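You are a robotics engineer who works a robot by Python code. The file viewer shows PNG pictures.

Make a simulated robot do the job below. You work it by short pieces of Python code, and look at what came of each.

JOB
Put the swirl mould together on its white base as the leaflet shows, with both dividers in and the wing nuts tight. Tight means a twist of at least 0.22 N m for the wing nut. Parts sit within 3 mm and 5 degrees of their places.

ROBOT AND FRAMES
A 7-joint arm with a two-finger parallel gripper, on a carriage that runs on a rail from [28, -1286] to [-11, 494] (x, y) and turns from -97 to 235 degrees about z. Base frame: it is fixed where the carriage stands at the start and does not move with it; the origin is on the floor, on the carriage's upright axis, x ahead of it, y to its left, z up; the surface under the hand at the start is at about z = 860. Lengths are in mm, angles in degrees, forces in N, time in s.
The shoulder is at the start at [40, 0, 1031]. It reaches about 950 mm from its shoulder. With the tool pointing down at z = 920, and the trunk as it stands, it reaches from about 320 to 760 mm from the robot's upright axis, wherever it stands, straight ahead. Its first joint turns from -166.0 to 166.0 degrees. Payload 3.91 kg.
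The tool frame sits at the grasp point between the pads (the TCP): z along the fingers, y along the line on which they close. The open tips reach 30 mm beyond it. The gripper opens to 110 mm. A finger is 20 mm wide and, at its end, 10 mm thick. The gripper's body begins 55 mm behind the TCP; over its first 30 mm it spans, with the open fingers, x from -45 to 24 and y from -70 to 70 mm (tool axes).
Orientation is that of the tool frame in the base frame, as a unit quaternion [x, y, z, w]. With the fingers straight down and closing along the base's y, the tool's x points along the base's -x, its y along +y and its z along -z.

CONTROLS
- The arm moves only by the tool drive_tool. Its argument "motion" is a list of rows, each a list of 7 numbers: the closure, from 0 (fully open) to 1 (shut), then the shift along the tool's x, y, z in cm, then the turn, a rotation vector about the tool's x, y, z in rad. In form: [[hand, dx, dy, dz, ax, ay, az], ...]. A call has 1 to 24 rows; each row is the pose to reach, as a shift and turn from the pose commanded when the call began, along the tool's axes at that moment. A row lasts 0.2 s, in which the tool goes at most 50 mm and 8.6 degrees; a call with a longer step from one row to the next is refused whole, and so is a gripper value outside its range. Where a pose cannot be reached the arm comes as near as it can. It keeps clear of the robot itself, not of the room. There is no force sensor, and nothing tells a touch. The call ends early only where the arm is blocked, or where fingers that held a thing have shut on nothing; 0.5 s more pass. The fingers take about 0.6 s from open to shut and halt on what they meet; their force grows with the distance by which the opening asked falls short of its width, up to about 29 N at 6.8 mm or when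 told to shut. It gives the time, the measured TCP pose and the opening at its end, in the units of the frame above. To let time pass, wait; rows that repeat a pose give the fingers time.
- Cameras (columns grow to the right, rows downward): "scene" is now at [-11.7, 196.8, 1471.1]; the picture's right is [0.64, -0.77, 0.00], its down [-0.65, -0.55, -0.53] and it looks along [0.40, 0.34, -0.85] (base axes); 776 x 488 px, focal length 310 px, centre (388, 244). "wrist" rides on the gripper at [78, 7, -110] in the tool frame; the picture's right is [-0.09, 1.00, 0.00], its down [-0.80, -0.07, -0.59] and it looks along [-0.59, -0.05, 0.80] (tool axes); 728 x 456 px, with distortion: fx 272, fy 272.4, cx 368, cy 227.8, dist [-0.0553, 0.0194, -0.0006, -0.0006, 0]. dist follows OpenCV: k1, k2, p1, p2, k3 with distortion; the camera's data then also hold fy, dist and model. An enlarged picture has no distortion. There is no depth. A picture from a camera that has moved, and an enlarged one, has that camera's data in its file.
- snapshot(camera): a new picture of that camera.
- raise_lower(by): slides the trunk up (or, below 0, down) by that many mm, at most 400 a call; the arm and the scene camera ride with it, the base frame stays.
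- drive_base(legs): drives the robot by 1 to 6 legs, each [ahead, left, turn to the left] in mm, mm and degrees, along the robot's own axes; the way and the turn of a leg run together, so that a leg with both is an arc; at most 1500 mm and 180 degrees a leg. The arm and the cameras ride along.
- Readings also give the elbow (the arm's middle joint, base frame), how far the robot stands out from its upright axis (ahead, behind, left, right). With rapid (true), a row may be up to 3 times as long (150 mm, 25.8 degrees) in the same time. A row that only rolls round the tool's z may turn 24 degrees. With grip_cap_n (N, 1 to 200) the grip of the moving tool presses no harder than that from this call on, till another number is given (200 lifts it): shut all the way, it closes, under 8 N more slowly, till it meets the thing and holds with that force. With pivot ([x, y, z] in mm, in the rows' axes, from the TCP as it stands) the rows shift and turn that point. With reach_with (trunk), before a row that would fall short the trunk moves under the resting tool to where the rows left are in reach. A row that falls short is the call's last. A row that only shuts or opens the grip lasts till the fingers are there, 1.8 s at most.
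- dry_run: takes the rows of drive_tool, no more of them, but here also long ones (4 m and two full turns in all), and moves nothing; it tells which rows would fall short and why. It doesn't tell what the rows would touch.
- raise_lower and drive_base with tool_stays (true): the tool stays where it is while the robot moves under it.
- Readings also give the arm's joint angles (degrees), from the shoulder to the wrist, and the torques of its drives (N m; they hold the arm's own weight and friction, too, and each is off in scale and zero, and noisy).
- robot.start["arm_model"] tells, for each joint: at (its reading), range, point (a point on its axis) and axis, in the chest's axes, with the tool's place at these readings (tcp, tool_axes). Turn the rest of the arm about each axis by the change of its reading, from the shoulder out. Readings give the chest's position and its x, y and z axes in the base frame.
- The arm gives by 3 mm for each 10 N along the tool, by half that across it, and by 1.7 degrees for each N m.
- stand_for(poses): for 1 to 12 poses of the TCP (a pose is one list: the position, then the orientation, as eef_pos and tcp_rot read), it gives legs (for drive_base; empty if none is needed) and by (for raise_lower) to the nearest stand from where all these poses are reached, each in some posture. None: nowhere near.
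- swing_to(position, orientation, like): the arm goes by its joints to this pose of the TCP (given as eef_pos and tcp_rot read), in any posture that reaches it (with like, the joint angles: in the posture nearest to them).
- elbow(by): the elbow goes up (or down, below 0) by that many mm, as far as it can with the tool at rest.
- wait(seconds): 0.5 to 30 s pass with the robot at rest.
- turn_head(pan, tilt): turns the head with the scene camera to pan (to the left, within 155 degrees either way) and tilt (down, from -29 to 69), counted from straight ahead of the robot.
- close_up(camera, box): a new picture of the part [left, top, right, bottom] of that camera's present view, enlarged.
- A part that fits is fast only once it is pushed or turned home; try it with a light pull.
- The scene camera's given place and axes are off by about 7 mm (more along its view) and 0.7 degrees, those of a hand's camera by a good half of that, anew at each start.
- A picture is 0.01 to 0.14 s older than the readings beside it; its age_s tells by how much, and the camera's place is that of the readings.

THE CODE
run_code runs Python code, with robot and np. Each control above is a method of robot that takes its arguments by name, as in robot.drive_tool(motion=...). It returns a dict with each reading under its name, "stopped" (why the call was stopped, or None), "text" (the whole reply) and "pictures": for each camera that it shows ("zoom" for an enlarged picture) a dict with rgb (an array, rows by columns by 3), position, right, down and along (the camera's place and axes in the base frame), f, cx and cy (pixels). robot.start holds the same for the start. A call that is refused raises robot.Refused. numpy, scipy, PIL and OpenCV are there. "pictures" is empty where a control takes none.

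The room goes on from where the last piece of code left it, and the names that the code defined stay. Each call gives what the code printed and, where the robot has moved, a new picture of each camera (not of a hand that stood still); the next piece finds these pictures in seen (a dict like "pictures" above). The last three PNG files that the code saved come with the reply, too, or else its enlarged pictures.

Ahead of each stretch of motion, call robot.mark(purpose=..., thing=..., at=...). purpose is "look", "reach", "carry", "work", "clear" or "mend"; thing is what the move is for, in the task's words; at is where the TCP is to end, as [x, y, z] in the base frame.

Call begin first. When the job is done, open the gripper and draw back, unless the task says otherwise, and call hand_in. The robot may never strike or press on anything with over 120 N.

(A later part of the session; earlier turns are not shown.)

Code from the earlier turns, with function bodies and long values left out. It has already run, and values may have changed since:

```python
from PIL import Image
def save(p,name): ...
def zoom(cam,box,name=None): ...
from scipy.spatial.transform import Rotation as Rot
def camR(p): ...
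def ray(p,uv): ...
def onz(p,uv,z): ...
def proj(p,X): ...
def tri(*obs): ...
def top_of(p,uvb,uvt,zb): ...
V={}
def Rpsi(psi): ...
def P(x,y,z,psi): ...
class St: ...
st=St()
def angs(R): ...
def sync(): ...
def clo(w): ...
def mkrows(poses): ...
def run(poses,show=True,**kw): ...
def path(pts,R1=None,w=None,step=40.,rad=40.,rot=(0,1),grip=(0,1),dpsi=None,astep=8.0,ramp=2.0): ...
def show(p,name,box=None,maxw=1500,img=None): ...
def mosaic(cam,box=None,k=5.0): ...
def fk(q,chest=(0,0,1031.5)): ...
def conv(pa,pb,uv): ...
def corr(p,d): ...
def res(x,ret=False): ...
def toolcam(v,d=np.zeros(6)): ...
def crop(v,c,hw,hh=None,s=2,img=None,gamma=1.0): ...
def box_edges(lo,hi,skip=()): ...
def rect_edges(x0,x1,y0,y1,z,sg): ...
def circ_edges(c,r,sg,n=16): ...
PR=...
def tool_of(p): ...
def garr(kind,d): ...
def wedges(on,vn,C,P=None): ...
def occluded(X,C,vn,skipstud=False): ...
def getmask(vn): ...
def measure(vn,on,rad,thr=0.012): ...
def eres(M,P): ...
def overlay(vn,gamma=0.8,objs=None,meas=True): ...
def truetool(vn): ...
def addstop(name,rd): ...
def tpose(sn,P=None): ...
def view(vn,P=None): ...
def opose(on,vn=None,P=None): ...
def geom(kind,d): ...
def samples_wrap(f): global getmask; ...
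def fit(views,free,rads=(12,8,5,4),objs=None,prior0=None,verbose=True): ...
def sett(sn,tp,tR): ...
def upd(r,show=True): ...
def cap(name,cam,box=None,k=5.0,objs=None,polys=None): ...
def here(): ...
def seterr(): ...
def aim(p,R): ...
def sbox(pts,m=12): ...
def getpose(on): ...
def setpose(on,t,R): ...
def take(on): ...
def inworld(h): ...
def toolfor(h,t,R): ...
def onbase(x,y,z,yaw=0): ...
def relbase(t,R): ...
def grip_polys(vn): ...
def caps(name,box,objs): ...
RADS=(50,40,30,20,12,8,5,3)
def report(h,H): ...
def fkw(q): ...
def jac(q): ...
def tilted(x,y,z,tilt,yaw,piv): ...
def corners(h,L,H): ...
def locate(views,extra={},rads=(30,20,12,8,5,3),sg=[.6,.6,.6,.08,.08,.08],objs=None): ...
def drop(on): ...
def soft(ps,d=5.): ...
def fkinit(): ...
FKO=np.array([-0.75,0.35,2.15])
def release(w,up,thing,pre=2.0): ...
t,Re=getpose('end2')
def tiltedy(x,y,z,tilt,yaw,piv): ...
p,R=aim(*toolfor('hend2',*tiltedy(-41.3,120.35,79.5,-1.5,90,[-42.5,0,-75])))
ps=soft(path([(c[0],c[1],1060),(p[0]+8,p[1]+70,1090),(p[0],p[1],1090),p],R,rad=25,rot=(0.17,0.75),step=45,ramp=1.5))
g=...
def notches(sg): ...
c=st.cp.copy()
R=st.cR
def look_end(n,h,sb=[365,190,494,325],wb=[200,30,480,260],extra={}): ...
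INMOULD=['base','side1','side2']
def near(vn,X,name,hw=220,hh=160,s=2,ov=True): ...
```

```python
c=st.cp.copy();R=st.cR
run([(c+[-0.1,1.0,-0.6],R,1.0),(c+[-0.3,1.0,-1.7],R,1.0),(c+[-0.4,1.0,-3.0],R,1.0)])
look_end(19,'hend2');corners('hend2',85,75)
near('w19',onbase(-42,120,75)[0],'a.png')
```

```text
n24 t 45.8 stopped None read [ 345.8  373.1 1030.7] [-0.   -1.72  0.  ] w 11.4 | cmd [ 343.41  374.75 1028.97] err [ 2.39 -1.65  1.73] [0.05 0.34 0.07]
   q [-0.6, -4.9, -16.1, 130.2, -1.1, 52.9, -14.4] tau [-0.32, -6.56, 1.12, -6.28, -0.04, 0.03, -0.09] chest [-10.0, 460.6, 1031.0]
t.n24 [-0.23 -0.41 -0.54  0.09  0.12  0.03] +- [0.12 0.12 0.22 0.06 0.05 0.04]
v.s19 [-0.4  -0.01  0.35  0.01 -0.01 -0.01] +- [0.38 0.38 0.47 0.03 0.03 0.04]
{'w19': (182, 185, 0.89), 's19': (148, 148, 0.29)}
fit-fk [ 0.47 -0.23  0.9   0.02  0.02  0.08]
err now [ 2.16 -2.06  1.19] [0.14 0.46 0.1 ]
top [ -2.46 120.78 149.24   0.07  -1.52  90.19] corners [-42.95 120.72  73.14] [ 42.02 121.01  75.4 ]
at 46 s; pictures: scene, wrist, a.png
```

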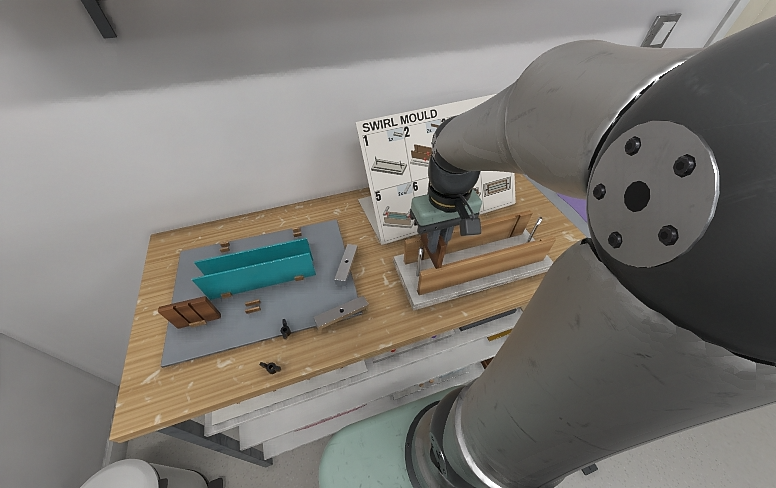

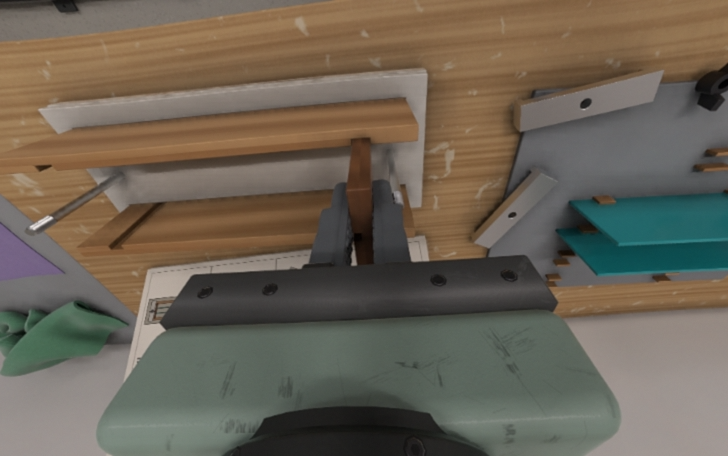

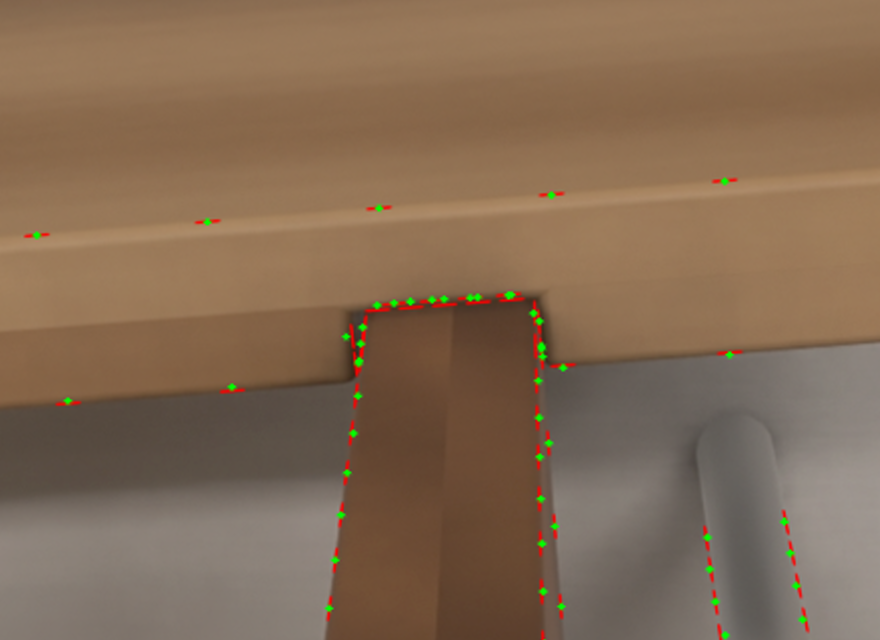

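```python
def fkpos():
    p,R=fkw(st.r['joint angles']);return p-FKO
def lagz(): return (fkpos()[2]+0.6)-st.cp[2]-st.ep[2]
ps=[aim(*toolfor('hend2',*tiltedy(x,y,z,tl,90.1,[-42.5,0,-75])))+(1.0,) for x,y,z,tl in((-42.8,120.3,72.5,-1.4),(-42.7,120.3,70.5,-1.0),(-42.6,120.35,67,-0.4))]
run(ps);print('lag',lagz())
if lagz()<1.5:
    p,R=aim(*toolfor('hend2',*onbase(0,120.45,75-2,90.15)))
    run(soft(path([p],R,step=18,rot=(0,0.12),ramp=2),4));print('lag',lagz())
look_end(20,'hend2');corners('hend2',85,75)
show(V['w20'],'a.png',img=overlay('w20'));show(V['s20'],'b.png',img=overlay('s20'))
```

```text
n25 t 46.7 stopped None read [ 346.1  371.6 1021.7] [-0.   -0.57  0.  ] w 11.4 | cmd [ 345.16  374.35 1022.41] err [ 0.94 -2.75 -0.71] [0.11 0.36 0.17]
   q [-0.6, -3.4, -16.2, 130.1, -1.1, 52.7, -14.5] tau [-0.17, -6.85, 0.99, -6.45, -0.04, 0.02, -0.1] chest [-9.9, 460.6, 1031.0]
lag -1.410164114435247
n26 t 48.2 stopped None read [348.9 371.4 957.4] [ 0.11 -0.34  0.11] w 11.4 | cmd [345.76 374.43 953.25] err [ 3.14 -3.03  4.15] [0.23 0.19 0.23]
   q [0.2, 4.2, -16.5, 134.7, 2.1, 41.0, -17.8] tau [0.71, -4.97, 0.08, -2.13, -0.55, 0.36, -0.03] chest [-11.2, 460.9, 1031.1]
lag 2.5623104934354615
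t.n26 [-0.35  0.67 -0.59  0.    0.03 -0.05] +- [0.1  0.09 0.21 0.05 0.05 0.04]
v.s20 [-0.48  0.12  0.33 -0.   -0.03 -0.  ] +- [0.39 0.4  0.49 0.03 0.03 0.05]
{'w20': (102, 112, 0.53), 's20': (66, 66, 0.34)}
fit-fk [-0.29  0.69  0.41 -0.01 -0.04  0.14]
err now [ 2.79 -2.35  3.56] [0.23 0.22 0.18]
top [  0.62 120.18  75.45   0.09  -0.23  90.23] corners [-41.58 120.12   0.28] [ 43.42 120.47   0.62]
a.png scale 1 box None full (1185, 1469, 3)
b.png scale 1 box None full (810, 775, 3)
at 48 s; pictures: scene, wrist, a.png, b.png
```

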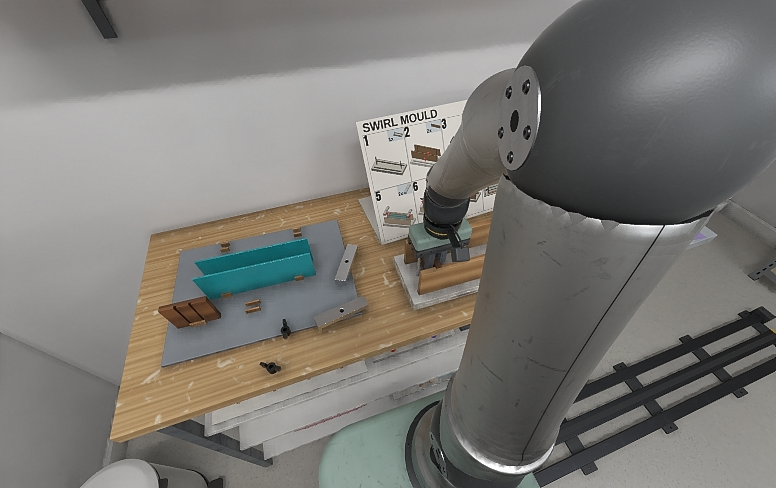

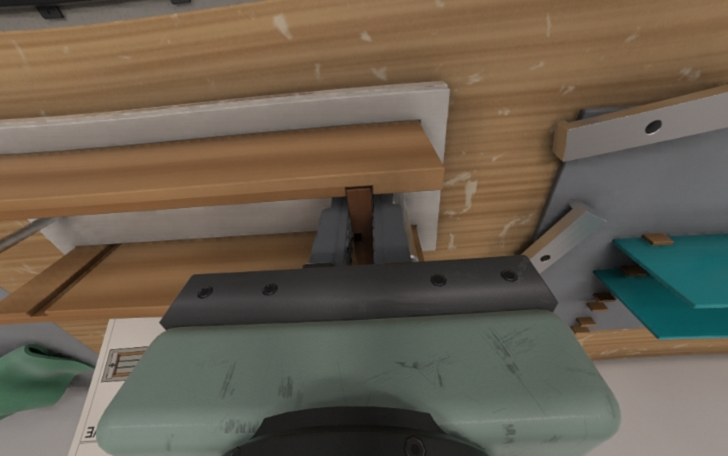

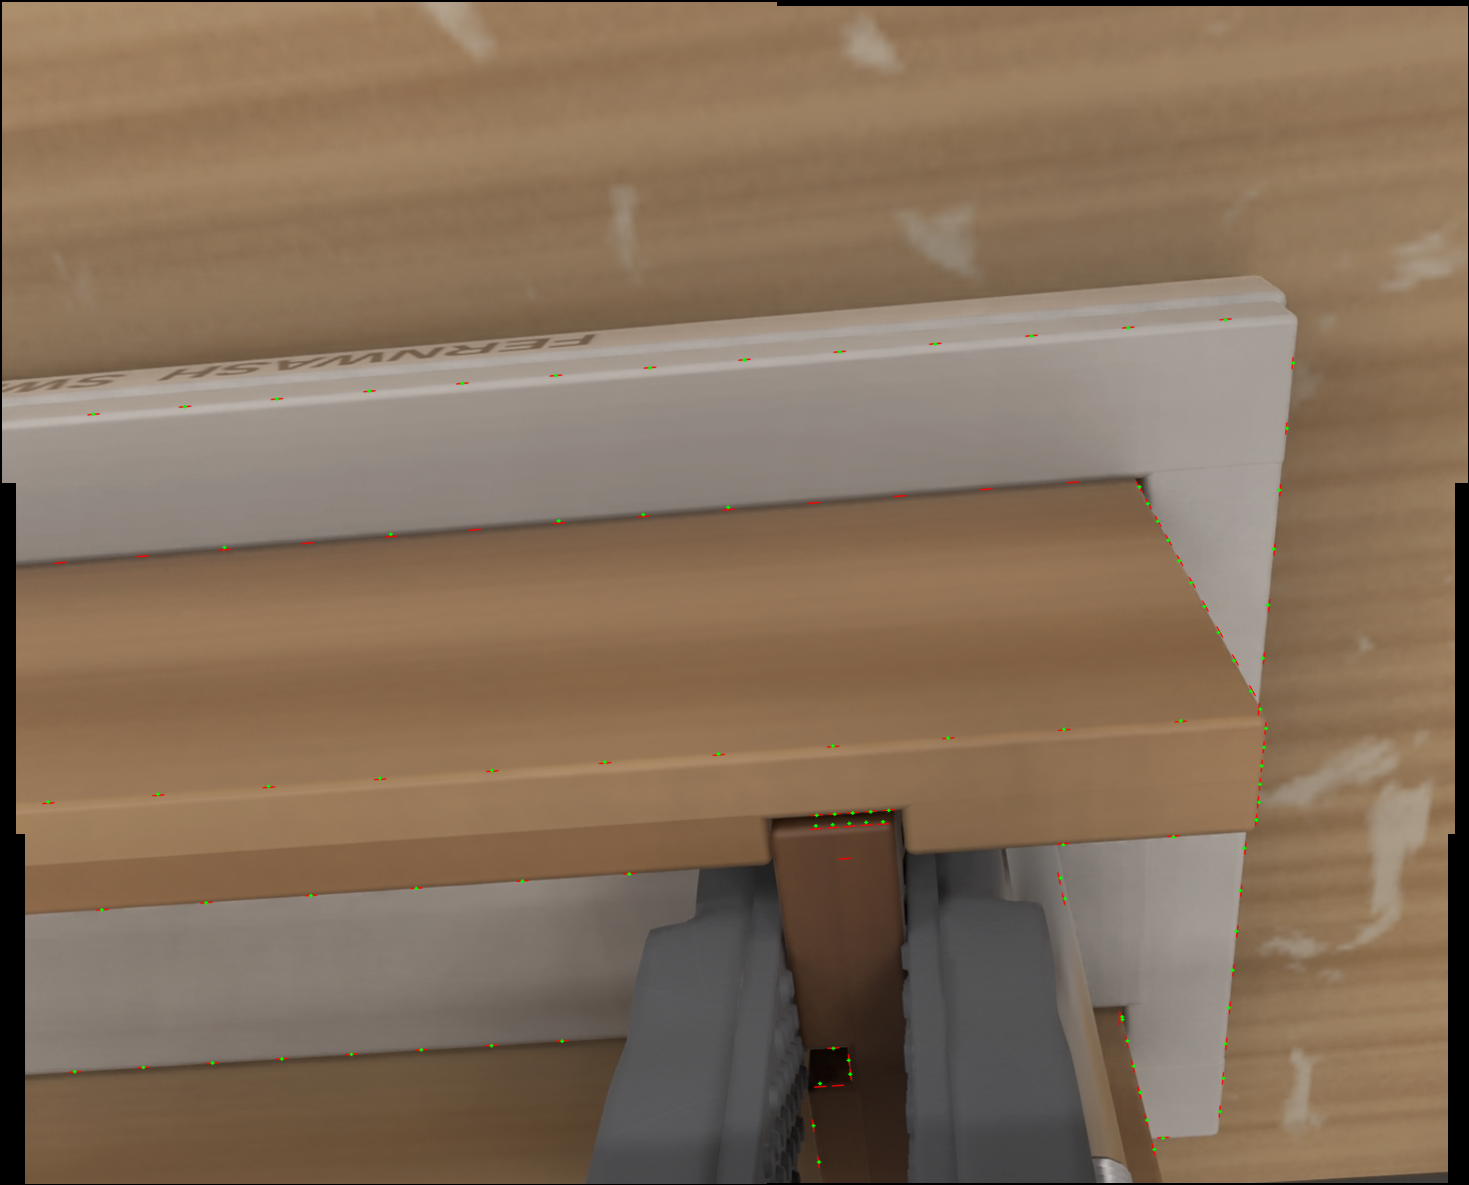

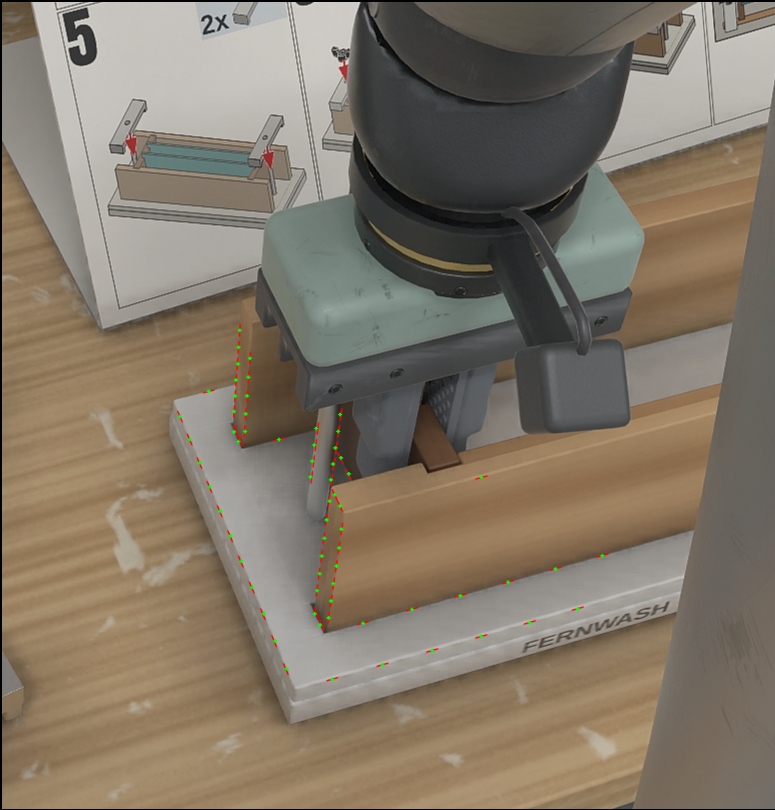

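```python
drop('end2');INMOULD.append('end2')
release(24,72,'first end plate',3)
t,Re=getpose('end1');g=t+Re.apply([0,-20.5,-5])
st.ep=np.array([1.2,-1.2,0.5]);st.eR=Rot.from_rotvec([-0.3,0.4,-0.1],degrees=True)
p,R=aim(g+[0.1,0,0],Rpsi(88.8));print(g)
robot.mark(purpose='reach',thing='second end plate',at=[float(x) for x in g])
ps=path([(350,410,1040),(p[0],p[1],1025),p],R,w=30,rad=35,rot=(0.0,0.85),step=46,ramp=1.5)
run(ps+[(p,R,1.0)])
cap('w21','wrist',[60,0,650,275],objs=['div1','div2','end1'])
caps('s21',[150,225,345,385],['div1','div2','end1','nutA','nutB'])
locate(['w21','s21'],{'end1':[1,1,1,.3,1,.5]},rads=RADS)
take('end1')
show(V['w21'],'a.png',img=overlay('w21'),maxw=1500)
```

```text
n27 t 49.4 stopped None read [ 345.4  371.2 1026.3] [ 0.   -0.34  0.11] w 24.3 | cmd [ 345.76  374.43 1025.25] err [-0.36 -3.23  1.05] [0.11 0.19 0.23]
   q [-0.2, -3.8, -16.0, 129.9, -1.1, 53.4, -14.8] tau [0.08, -6.7, 1.0, -6.61, 0.02, 0.16, -0.16] chest [-10.8, 460.6, 1030.8]
[409.92 852.83 937.13]
n28 t 53.1 stopped None read [405.3 850.  940.6] [ 0.57  0.08 88.87] w 11.2 | cmd [408.82 854.03 936.63] err [-3.52 -4.03  3.97] [ 0.27  0.48 -0.03]
   q [-33.5, 32.7, 16.1, 95.9, -10.3, 52.6, -35.1] tau [-0.13, -18.08, 2.35, -6.49, 0.02, 0.06, -0.05] chest [-11.0, 460.7, 1030.8]
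t.n28 [ 0.66  0.26 -1.2   0.03 -0.   -0.11] +- [0.13 0.18 0.19 0.07 0.06 0.06]
v.s21 [-0.38  0.19  0.62 -0.01  0.   -0.01] +- [0.38 0.39 0.41 0.03 0.03 0.04]
end1 [406.58 873.28 942.14   0.25  -0.07  -1.53] +- [0.18 0.27 0.46 0.14 0.14 0.19]
{'w21': (103, 129, 0.81), 's21': (140, 157, 0.64)}
fit-fk [-0.01  0.53  0.99  0.07 -0.12 -0.11]
err now [-2.85 -3.78  2.77] [ 0.3   0.47 -0.14]
hend1 [ 23.06  -0.11   2.5   -0.15   0.35 -90.29]
a.png scale 0.488 box None full (1434, 3074, 3)
at 53 s; pictures: scene, wrist, a.png
```

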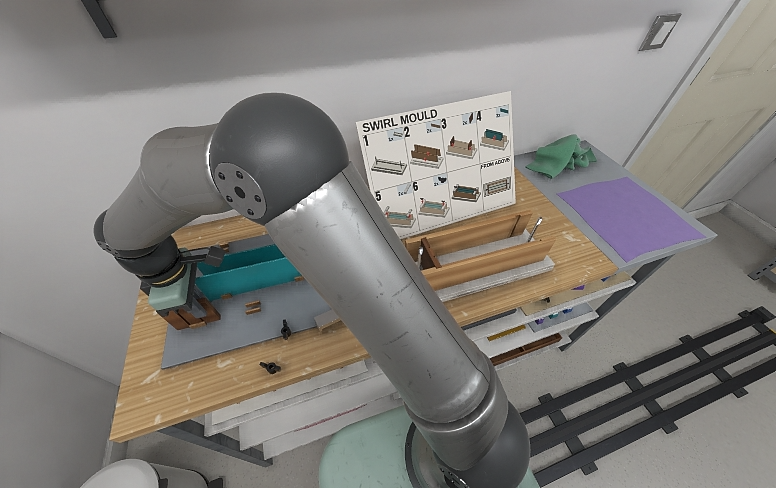

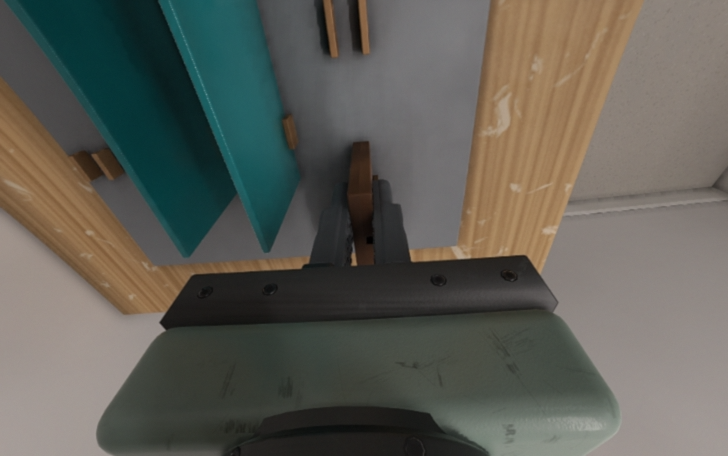

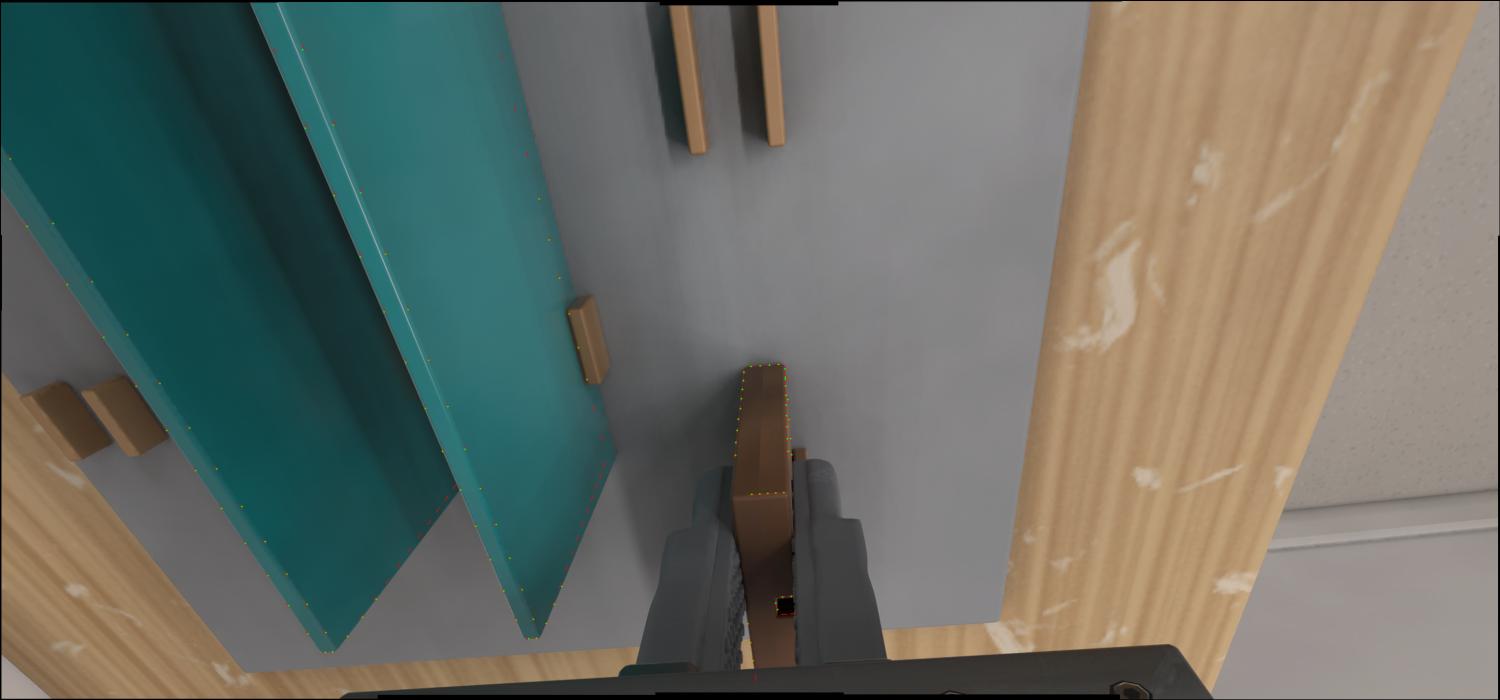

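```python
PR['hend1'][[1,3,5]]=[0.12,-0.04,-90.0]
st.ep=np.array([1.0,-2.8,1.5]);st.eR=Rot.from_rotvec([0.25,0.35,0.15],degrees=True)
p,R=aim(*toolfor('hend1',*tiltedy(-41.8,-119.95,81,-1.5,-90,[-42.5,0,-75])))
c=st.cp
ps=soft(path([(c[0],c[1],1060),(365,450,1090),(p[0],p[1],1085),p],R,rad=25,rot=(0.15,0.8),step=47,ramp=1.5))
print(len(ps))
assert all(a[2]>1075 or a[1]<360 or a[1]>470 for a,b,g in ps)
robot.mark(purpose='carry',thing='second end plate',at=[344,132,958])
run(ps)
ob=INMOULD+['hend1']
cap('w22','wrist',[240,20,728,275],objs=ob)
locate(['w22'],{'hend1':[.5,.1,.5,.05,.4,.03],'side1':[.3,.3,.2,.1,.5,.1],'side2':[.3,.3,.2,.1,.5,.1],'end2':[.3,.3,.2,.3,.1,.3]},rads=RADS);corners('hend1',85,75)
notches(-1)
show(V['w22'],'a.png',img=overlay('w22'),maxw=1900)
```

```text
21
n29 t 57.7 stopped None read [ 340.6  132.2 1040.2] [-0.23 -1.83 -0.23] w 11.2 | cmd [ 341.61  134.88 1037.91] err [-1.01 -2.68  2.29] [-0.02  0.37  0.09]
   q [23.5, 13.7, -27.9, 108.0, 8.9, 58.9, -54.4] tau [-0.32, -12.13, -0.13, -7.11, 0.05, 0.05, -0.07] chest [-11.0, 460.6, 1030.8]
t.n29 [ 0.24 -0.59  0.56  0.04  0.03  0.01] +- [0.17 0.18 0.22 0.05 0.06 0.03]
hend1 [ 23.5    0.07   3.01  -0.05   0.93 -90.  ] +- [0.21 0.06 0.41 0.05 0.13 0.03]
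side1 [411.38 252.43 960.67   0.02  -0.52  -0.28] +- [0.16 0.24 0.16 0.08 0.24 0.07]
side2 [322.99 252.   961.02  -0.06  -0.04 179.79] +- [0.1  0.16 0.16 0.08 0.15 0.04]
end2 [368.25 371.98 960.86   0.32  -0.21  90.07] +- [0.12 0.2  0.16 0.15 0.08 0.19]
{'w22': (366, 371, 0.54)}
fit-fk [ 0.59  0.25  1.02 -0.07 -0.11  0.21]
err now [-0.77 -3.26  2.85] [0.03 0.39 0.1 ]
top [  -2.63 -120.47  158.95   -0.24   -0.88  -90.05] corners [  41.02 -120.82   84.62] [ -43.97 -120.75   83.31]
side1 notch floor [  42.77 -119.65   75.05    0.02   -0.52   -0.11]
side2 notch floor [ -43.14 -120.35   75.58   -0.06   -0.04  179.96]
a.png scale 0.7471 box None full (1327, 2543, 3)
at 58 s; pictures: scene, wrist, a.png
```

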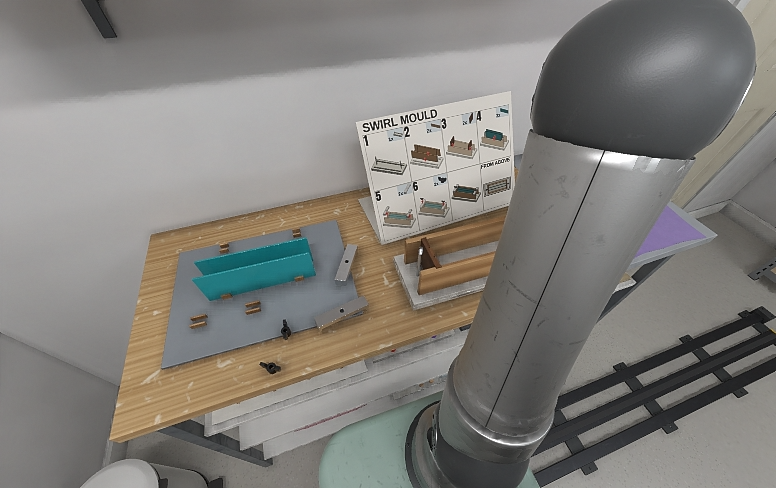

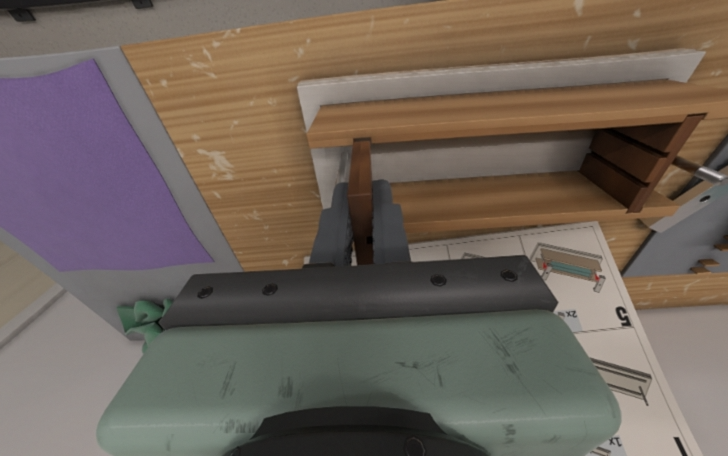

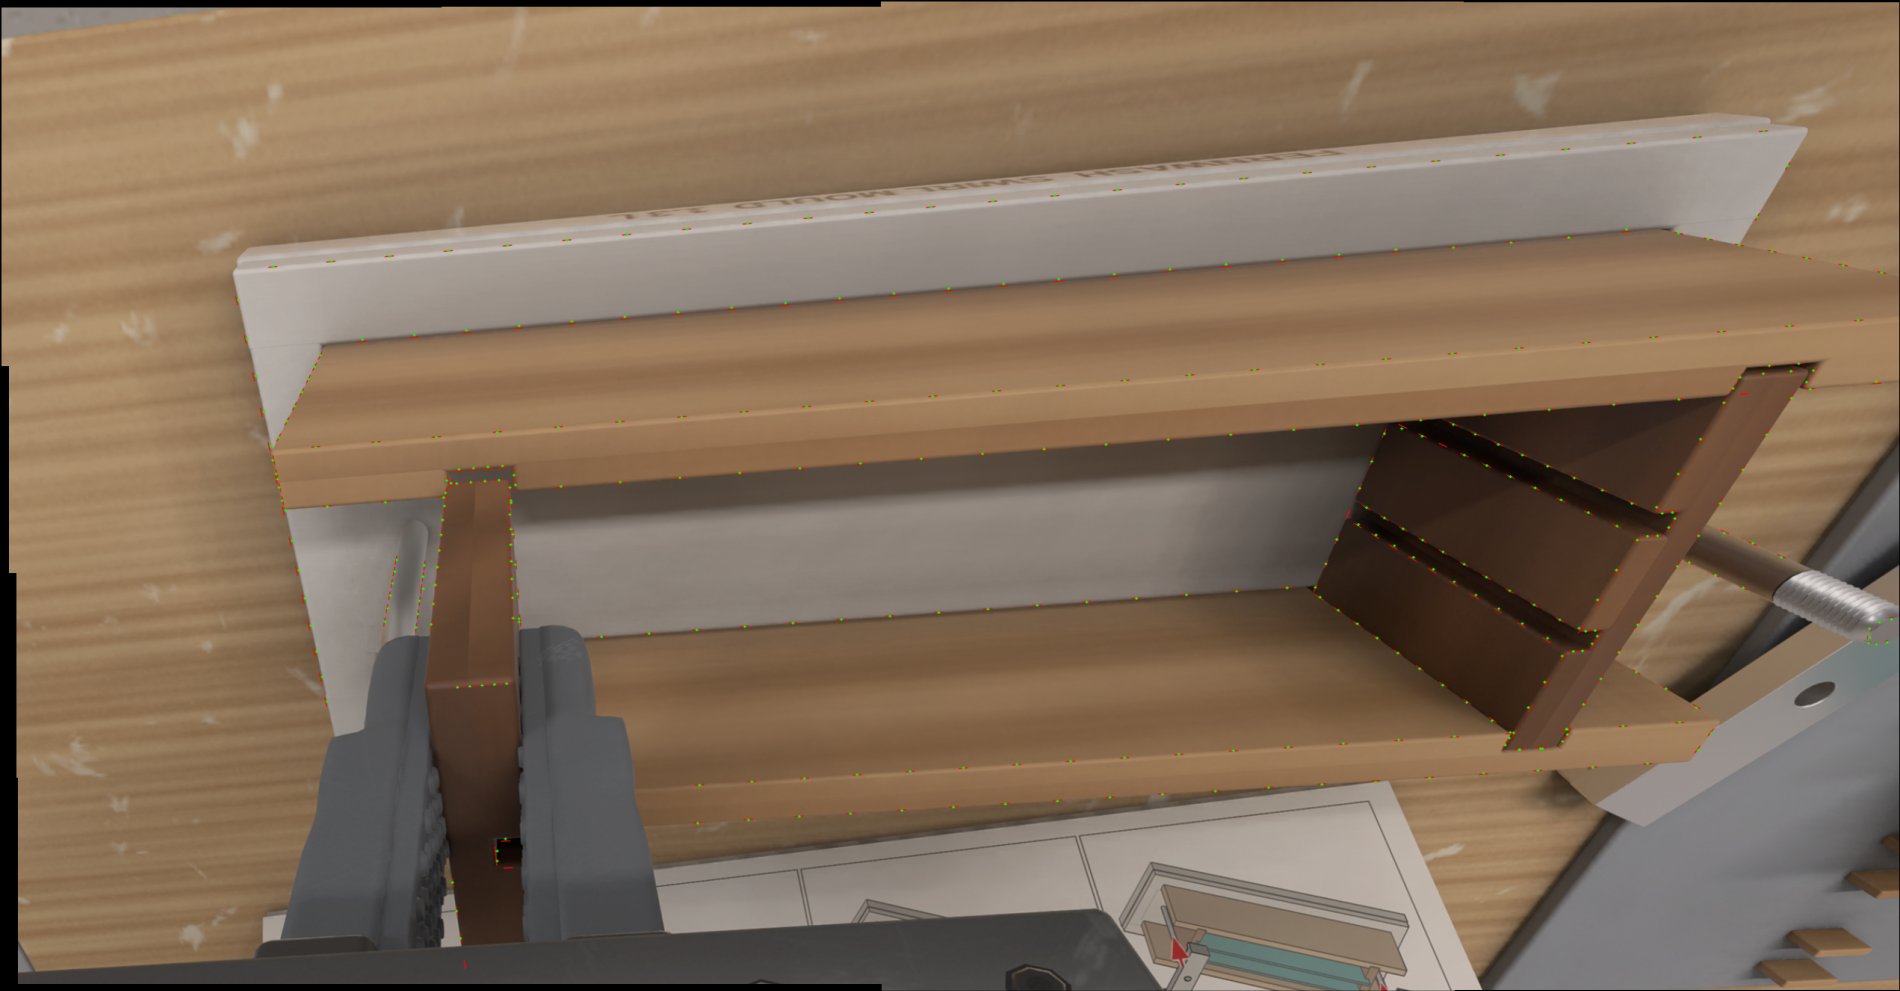

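```python
p,R=aim(*toolfor('hend1',*tiltedy(-42.5,-120.2,76.7,-1.4,-89.55,[-42.5,0,-75])))
run([(p+[0,0,2.5],R,1.0),(p,R,1.0)])
look_end(23,'hend1',sb=None,wb=[270,40,728,260]);corners('hend1',85,75)
near('w23',onbase(-42,-120,75)[0],'a.png')
```

```text
n30 t 58.5 stopped None read [ 342.1  133.2 1032.4] [ 0.   -2.41  0.23] w 11.2 | cmd [ 342.43  134.96 1031.46] err [-0.33 -1.76  0.94] [-0.02  0.31  0.05]
   q [23.8, 14.2, -27.4, 108.7, 10.0, 57.5, -55.6] tau [-1.05, -12.51, -0.26, -6.28, -0.01, 0.13, -0.06] chest [-11.0, 460.6, 1030.8]
t.n30 [ 1.13 -0.12  0.07  0.09 -0.03  0.01] +- [0.09 0.14 0.17 0.05 0.04 0.02]
{'w23': (362, 370, 0.58)}
fit-fk [-0.6  -0.12  0.57 -0.01 -0.03 -0.03]
err now [ 0.8  -1.87  1.01] [0.07 0.28 0.06]
top [  -0.29 -118.83  150.92    0.04   -1.51  -89.59] corners [  44.18 -118.47   77.07] [ -40.79 -119.07   74.82]
at 58 s; pictures: scene, wrist, a.png
```

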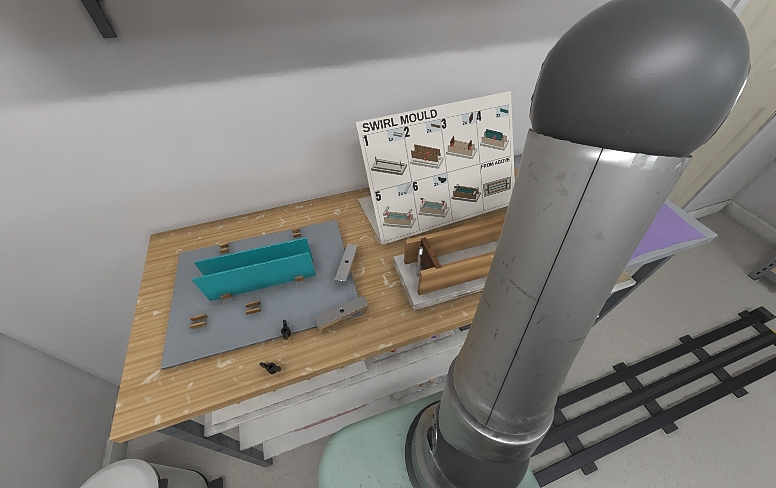

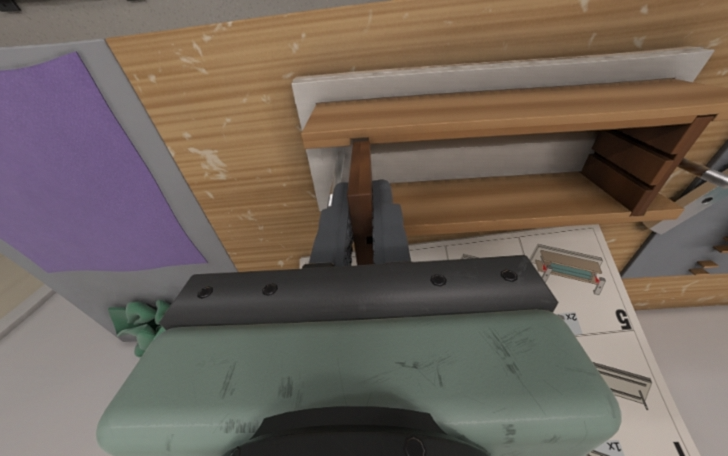

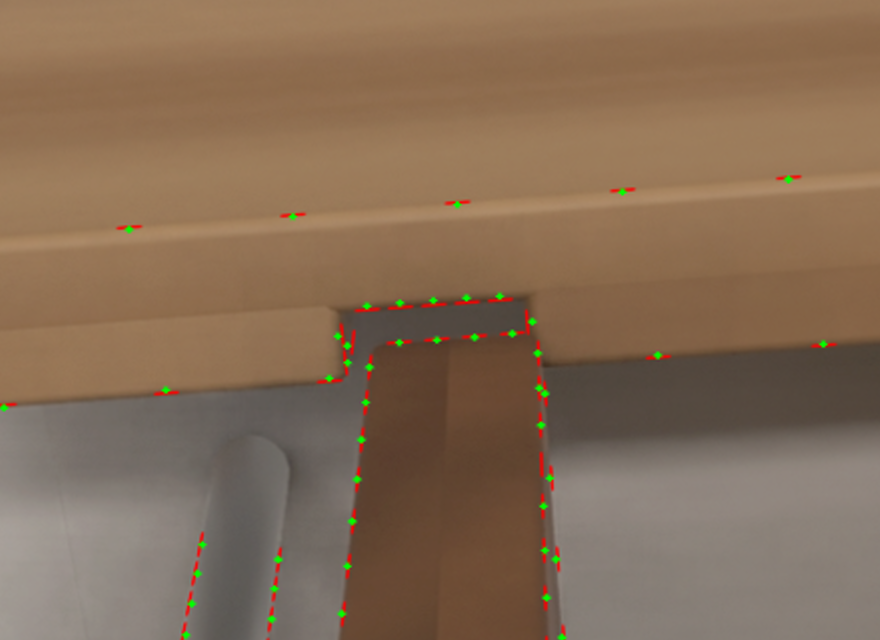

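```python
c=st.cp.copy();R=st.cR
run([(c+[-2.1,-1.6,0.0],R,1.0)])
look_end(24,'hend1',sb=None,wb=[270,40,728,260]);corners('hend1',85,75)
near('w24',onbase(-42,-120,75)[0],'a.png')
```

```text
n31 t 59.0 stopped None read [ 341.9  130.7 1033. ] [ 0.12 -2.41  0.23] w 11.1 | cmd [ 340.33  133.36 1031.46] err [ 1.57 -2.66  1.54] [0.1  0.31 0.05]
   q [21.9, 14.5, -30.1, 108.5, 10.9, 57.9, -56.6] tau [0.16, -12.43, -0.28, -7.02, 0.11, 0.07, -0.15] chest [-10.4, 460.3, 1031.5]
t.n31 [-0.51  0.46  0.1   0.01 -0.1  -0.04] +- [0.11 0.14 0.17 0.05 0.04 0.03]
{'w24': (345, 363, 0.98)}
fit-fk [-0.7   0.02  0.   -0.06 -0.1   0.07]
err now [ 1.06 -2.2   1.64] [0.1  0.21 0.01]
top [  -2.13 -120.77  151.58    0.07   -1.58  -89.63] corners [  42.43 -120.41   77.78] [ -42.54 -120.95   75.43]
at 59 s; pictures: scene, wrist, a.png
```

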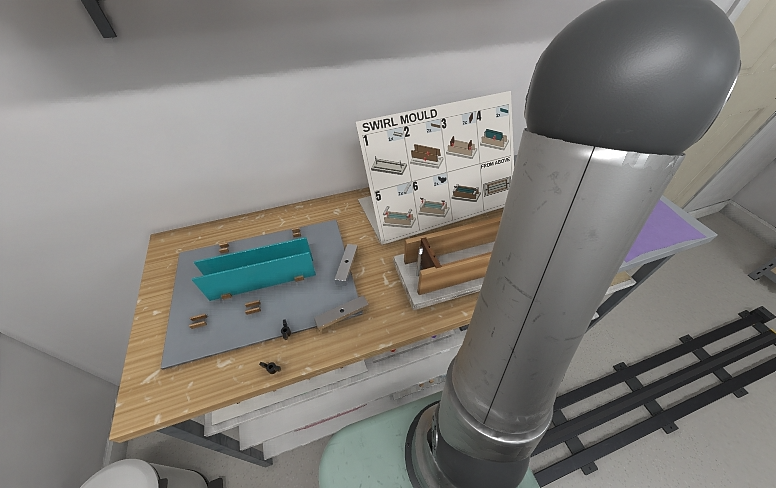

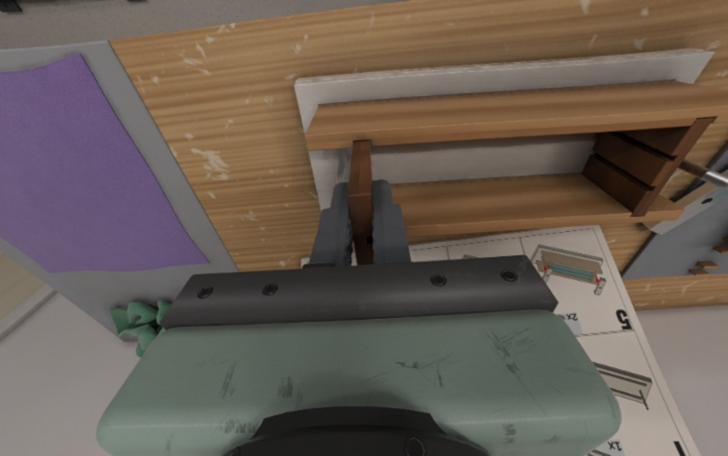

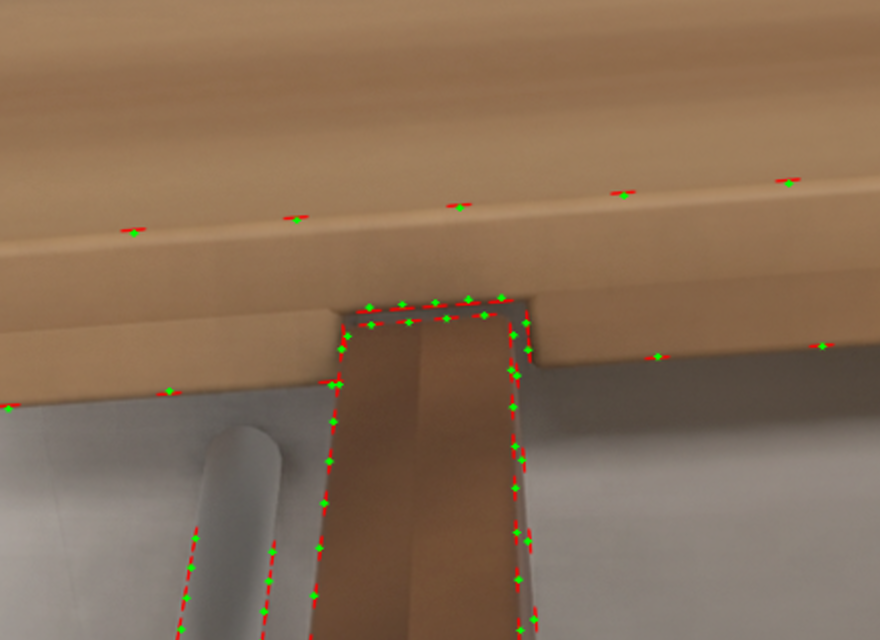

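```python
c=st.cp.copy();R=st.cR
run([(c+[-0.1,0.65,-0.9],R,1.0),(c+[-0.3,0.8,-2.4],R,1.0)])
look_end(25,'hend1',sb=None,wb=[270,40,728,260]);corners('hend1',85,75)
near('w25',onbase(-42,-120,75)[0],'a.png')
```

```text
n32 t 59.9 stopped None read [ 341.6  131.8 1029.8] [ 0.   -2.41  0.23] w 11.1 | cmd [ 340.03  134.16 1029.06] err [ 1.57 -2.36  0.74] [-0.02  0.31  0.05]
   q [21.9, 14.6, -30.0, 109.0, 11.0, 57.4, -56.7] tau [0.32, -11.94, -0.32, -7.16, 0.12, 0.11, -0.12] chest [-10.3, 460.4, 1031.5]
t.n32 [-0.2   0.32 -0.13  0.1  -0.06  0.03] +- [0.09 0.13 0.17 0.05 0.04 0.02]
{'w25': (352, 362, 0.68)}
fit-fk [-0.23 -0.42  0.2  -0.15 -0.1   0.07]
err now [ 1.36 -2.04  0.61] [0.08 0.25 0.08]
top [  -2.12 -119.79  148.13    0.05   -1.54  -89.57] corners [  42.38 -119.4    74.3 ] [ -42.59 -120.04   72.02]
at 60 s; pictures: scene, wrist, a.png
```

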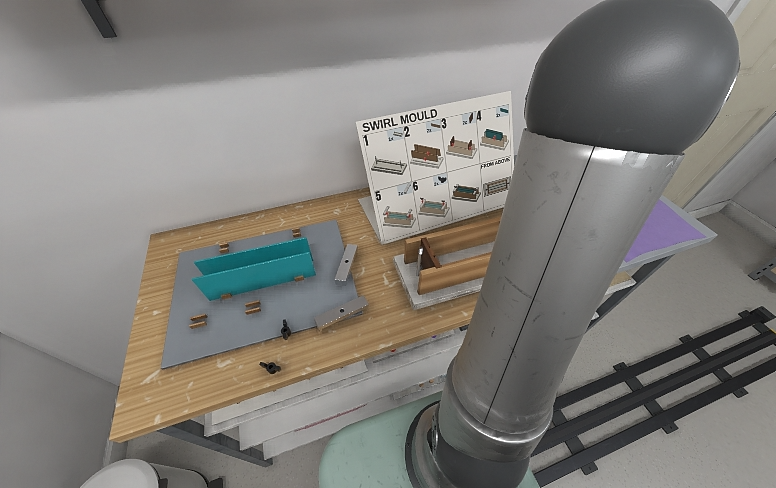

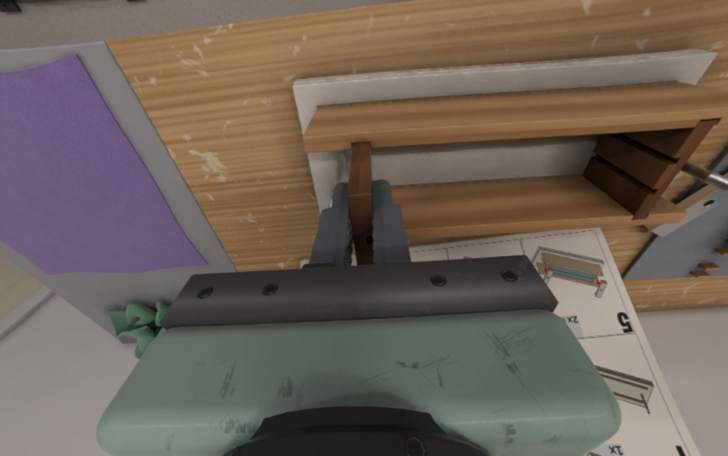

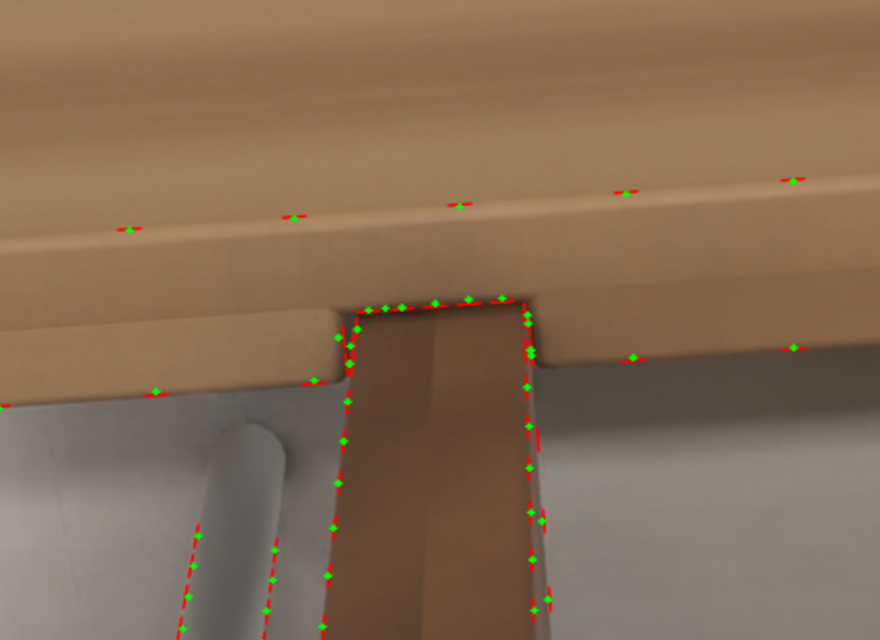

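```python
ps=[aim(*toolfor('hend1',*tiltedy(x,y,z,tl,-89.6,[-42.5,0,-75])))+(1.0,) for x,y,z,tl in((-42.7,-120.25,69.5,-1.0),(-42.6,-120.3,64,-0.4),(-42.5,-120.3,53,0),(-42.4,-120.3,36,0),(-42.3,-120.3,19,0),(-42.3,-120.3,7,0),(-42.3,-120.3,2,0),(-42.3,-120.3,-1.5,0))]
run(ps);print('lag',lagz())
look_end(26,'hend1',sb=None,wb=[250,40,728,260]);corners('hend1',85,75)
show(V['w26'],'a.png',img=overlay('w26'))
```

```text
n33 t 61.6 stopped None read [344.3 131.4 958.1] [ 0.   -1.03  0.23] w 11.1 | cmd [342.25 133.65 955.06] err [ 2.05 -2.25  3.04] [0.03 0.15 0.08]
   q [23.8, 21.3, -27.9, 113.0, 14.4, 48.2, -59.4] tau [0.05, -10.02, -0.31, -4.39, -0.1, -0.16, -0.08] chest [-10.6, 460.6, 1031.7]
lag 2.7668546082292096
t.n33 [-0.43 -0.13 -0.58  0.07 -0.05  0.02] +- [0.09 0.11 0.18 0.05 0.04 0.03]
{'w26': (156, 176, 0.42)}
fit-fk [-0.4   0.14 -0.31 -0.01 -0.01  0.13]
err now [ 1.61 -2.38  2.47] [0.1 0.1 0.1]
top [   0.44 -120.63   75.42    0.02   -0.16  -89.58] corners [  43.15 -120.3     0.54] [ -41.85 -120.92    0.3 ]
a.png scale 0.6034 box None full (1146, 2486, 3)
at 62 s; pictures: scene, wrist, a.png
```

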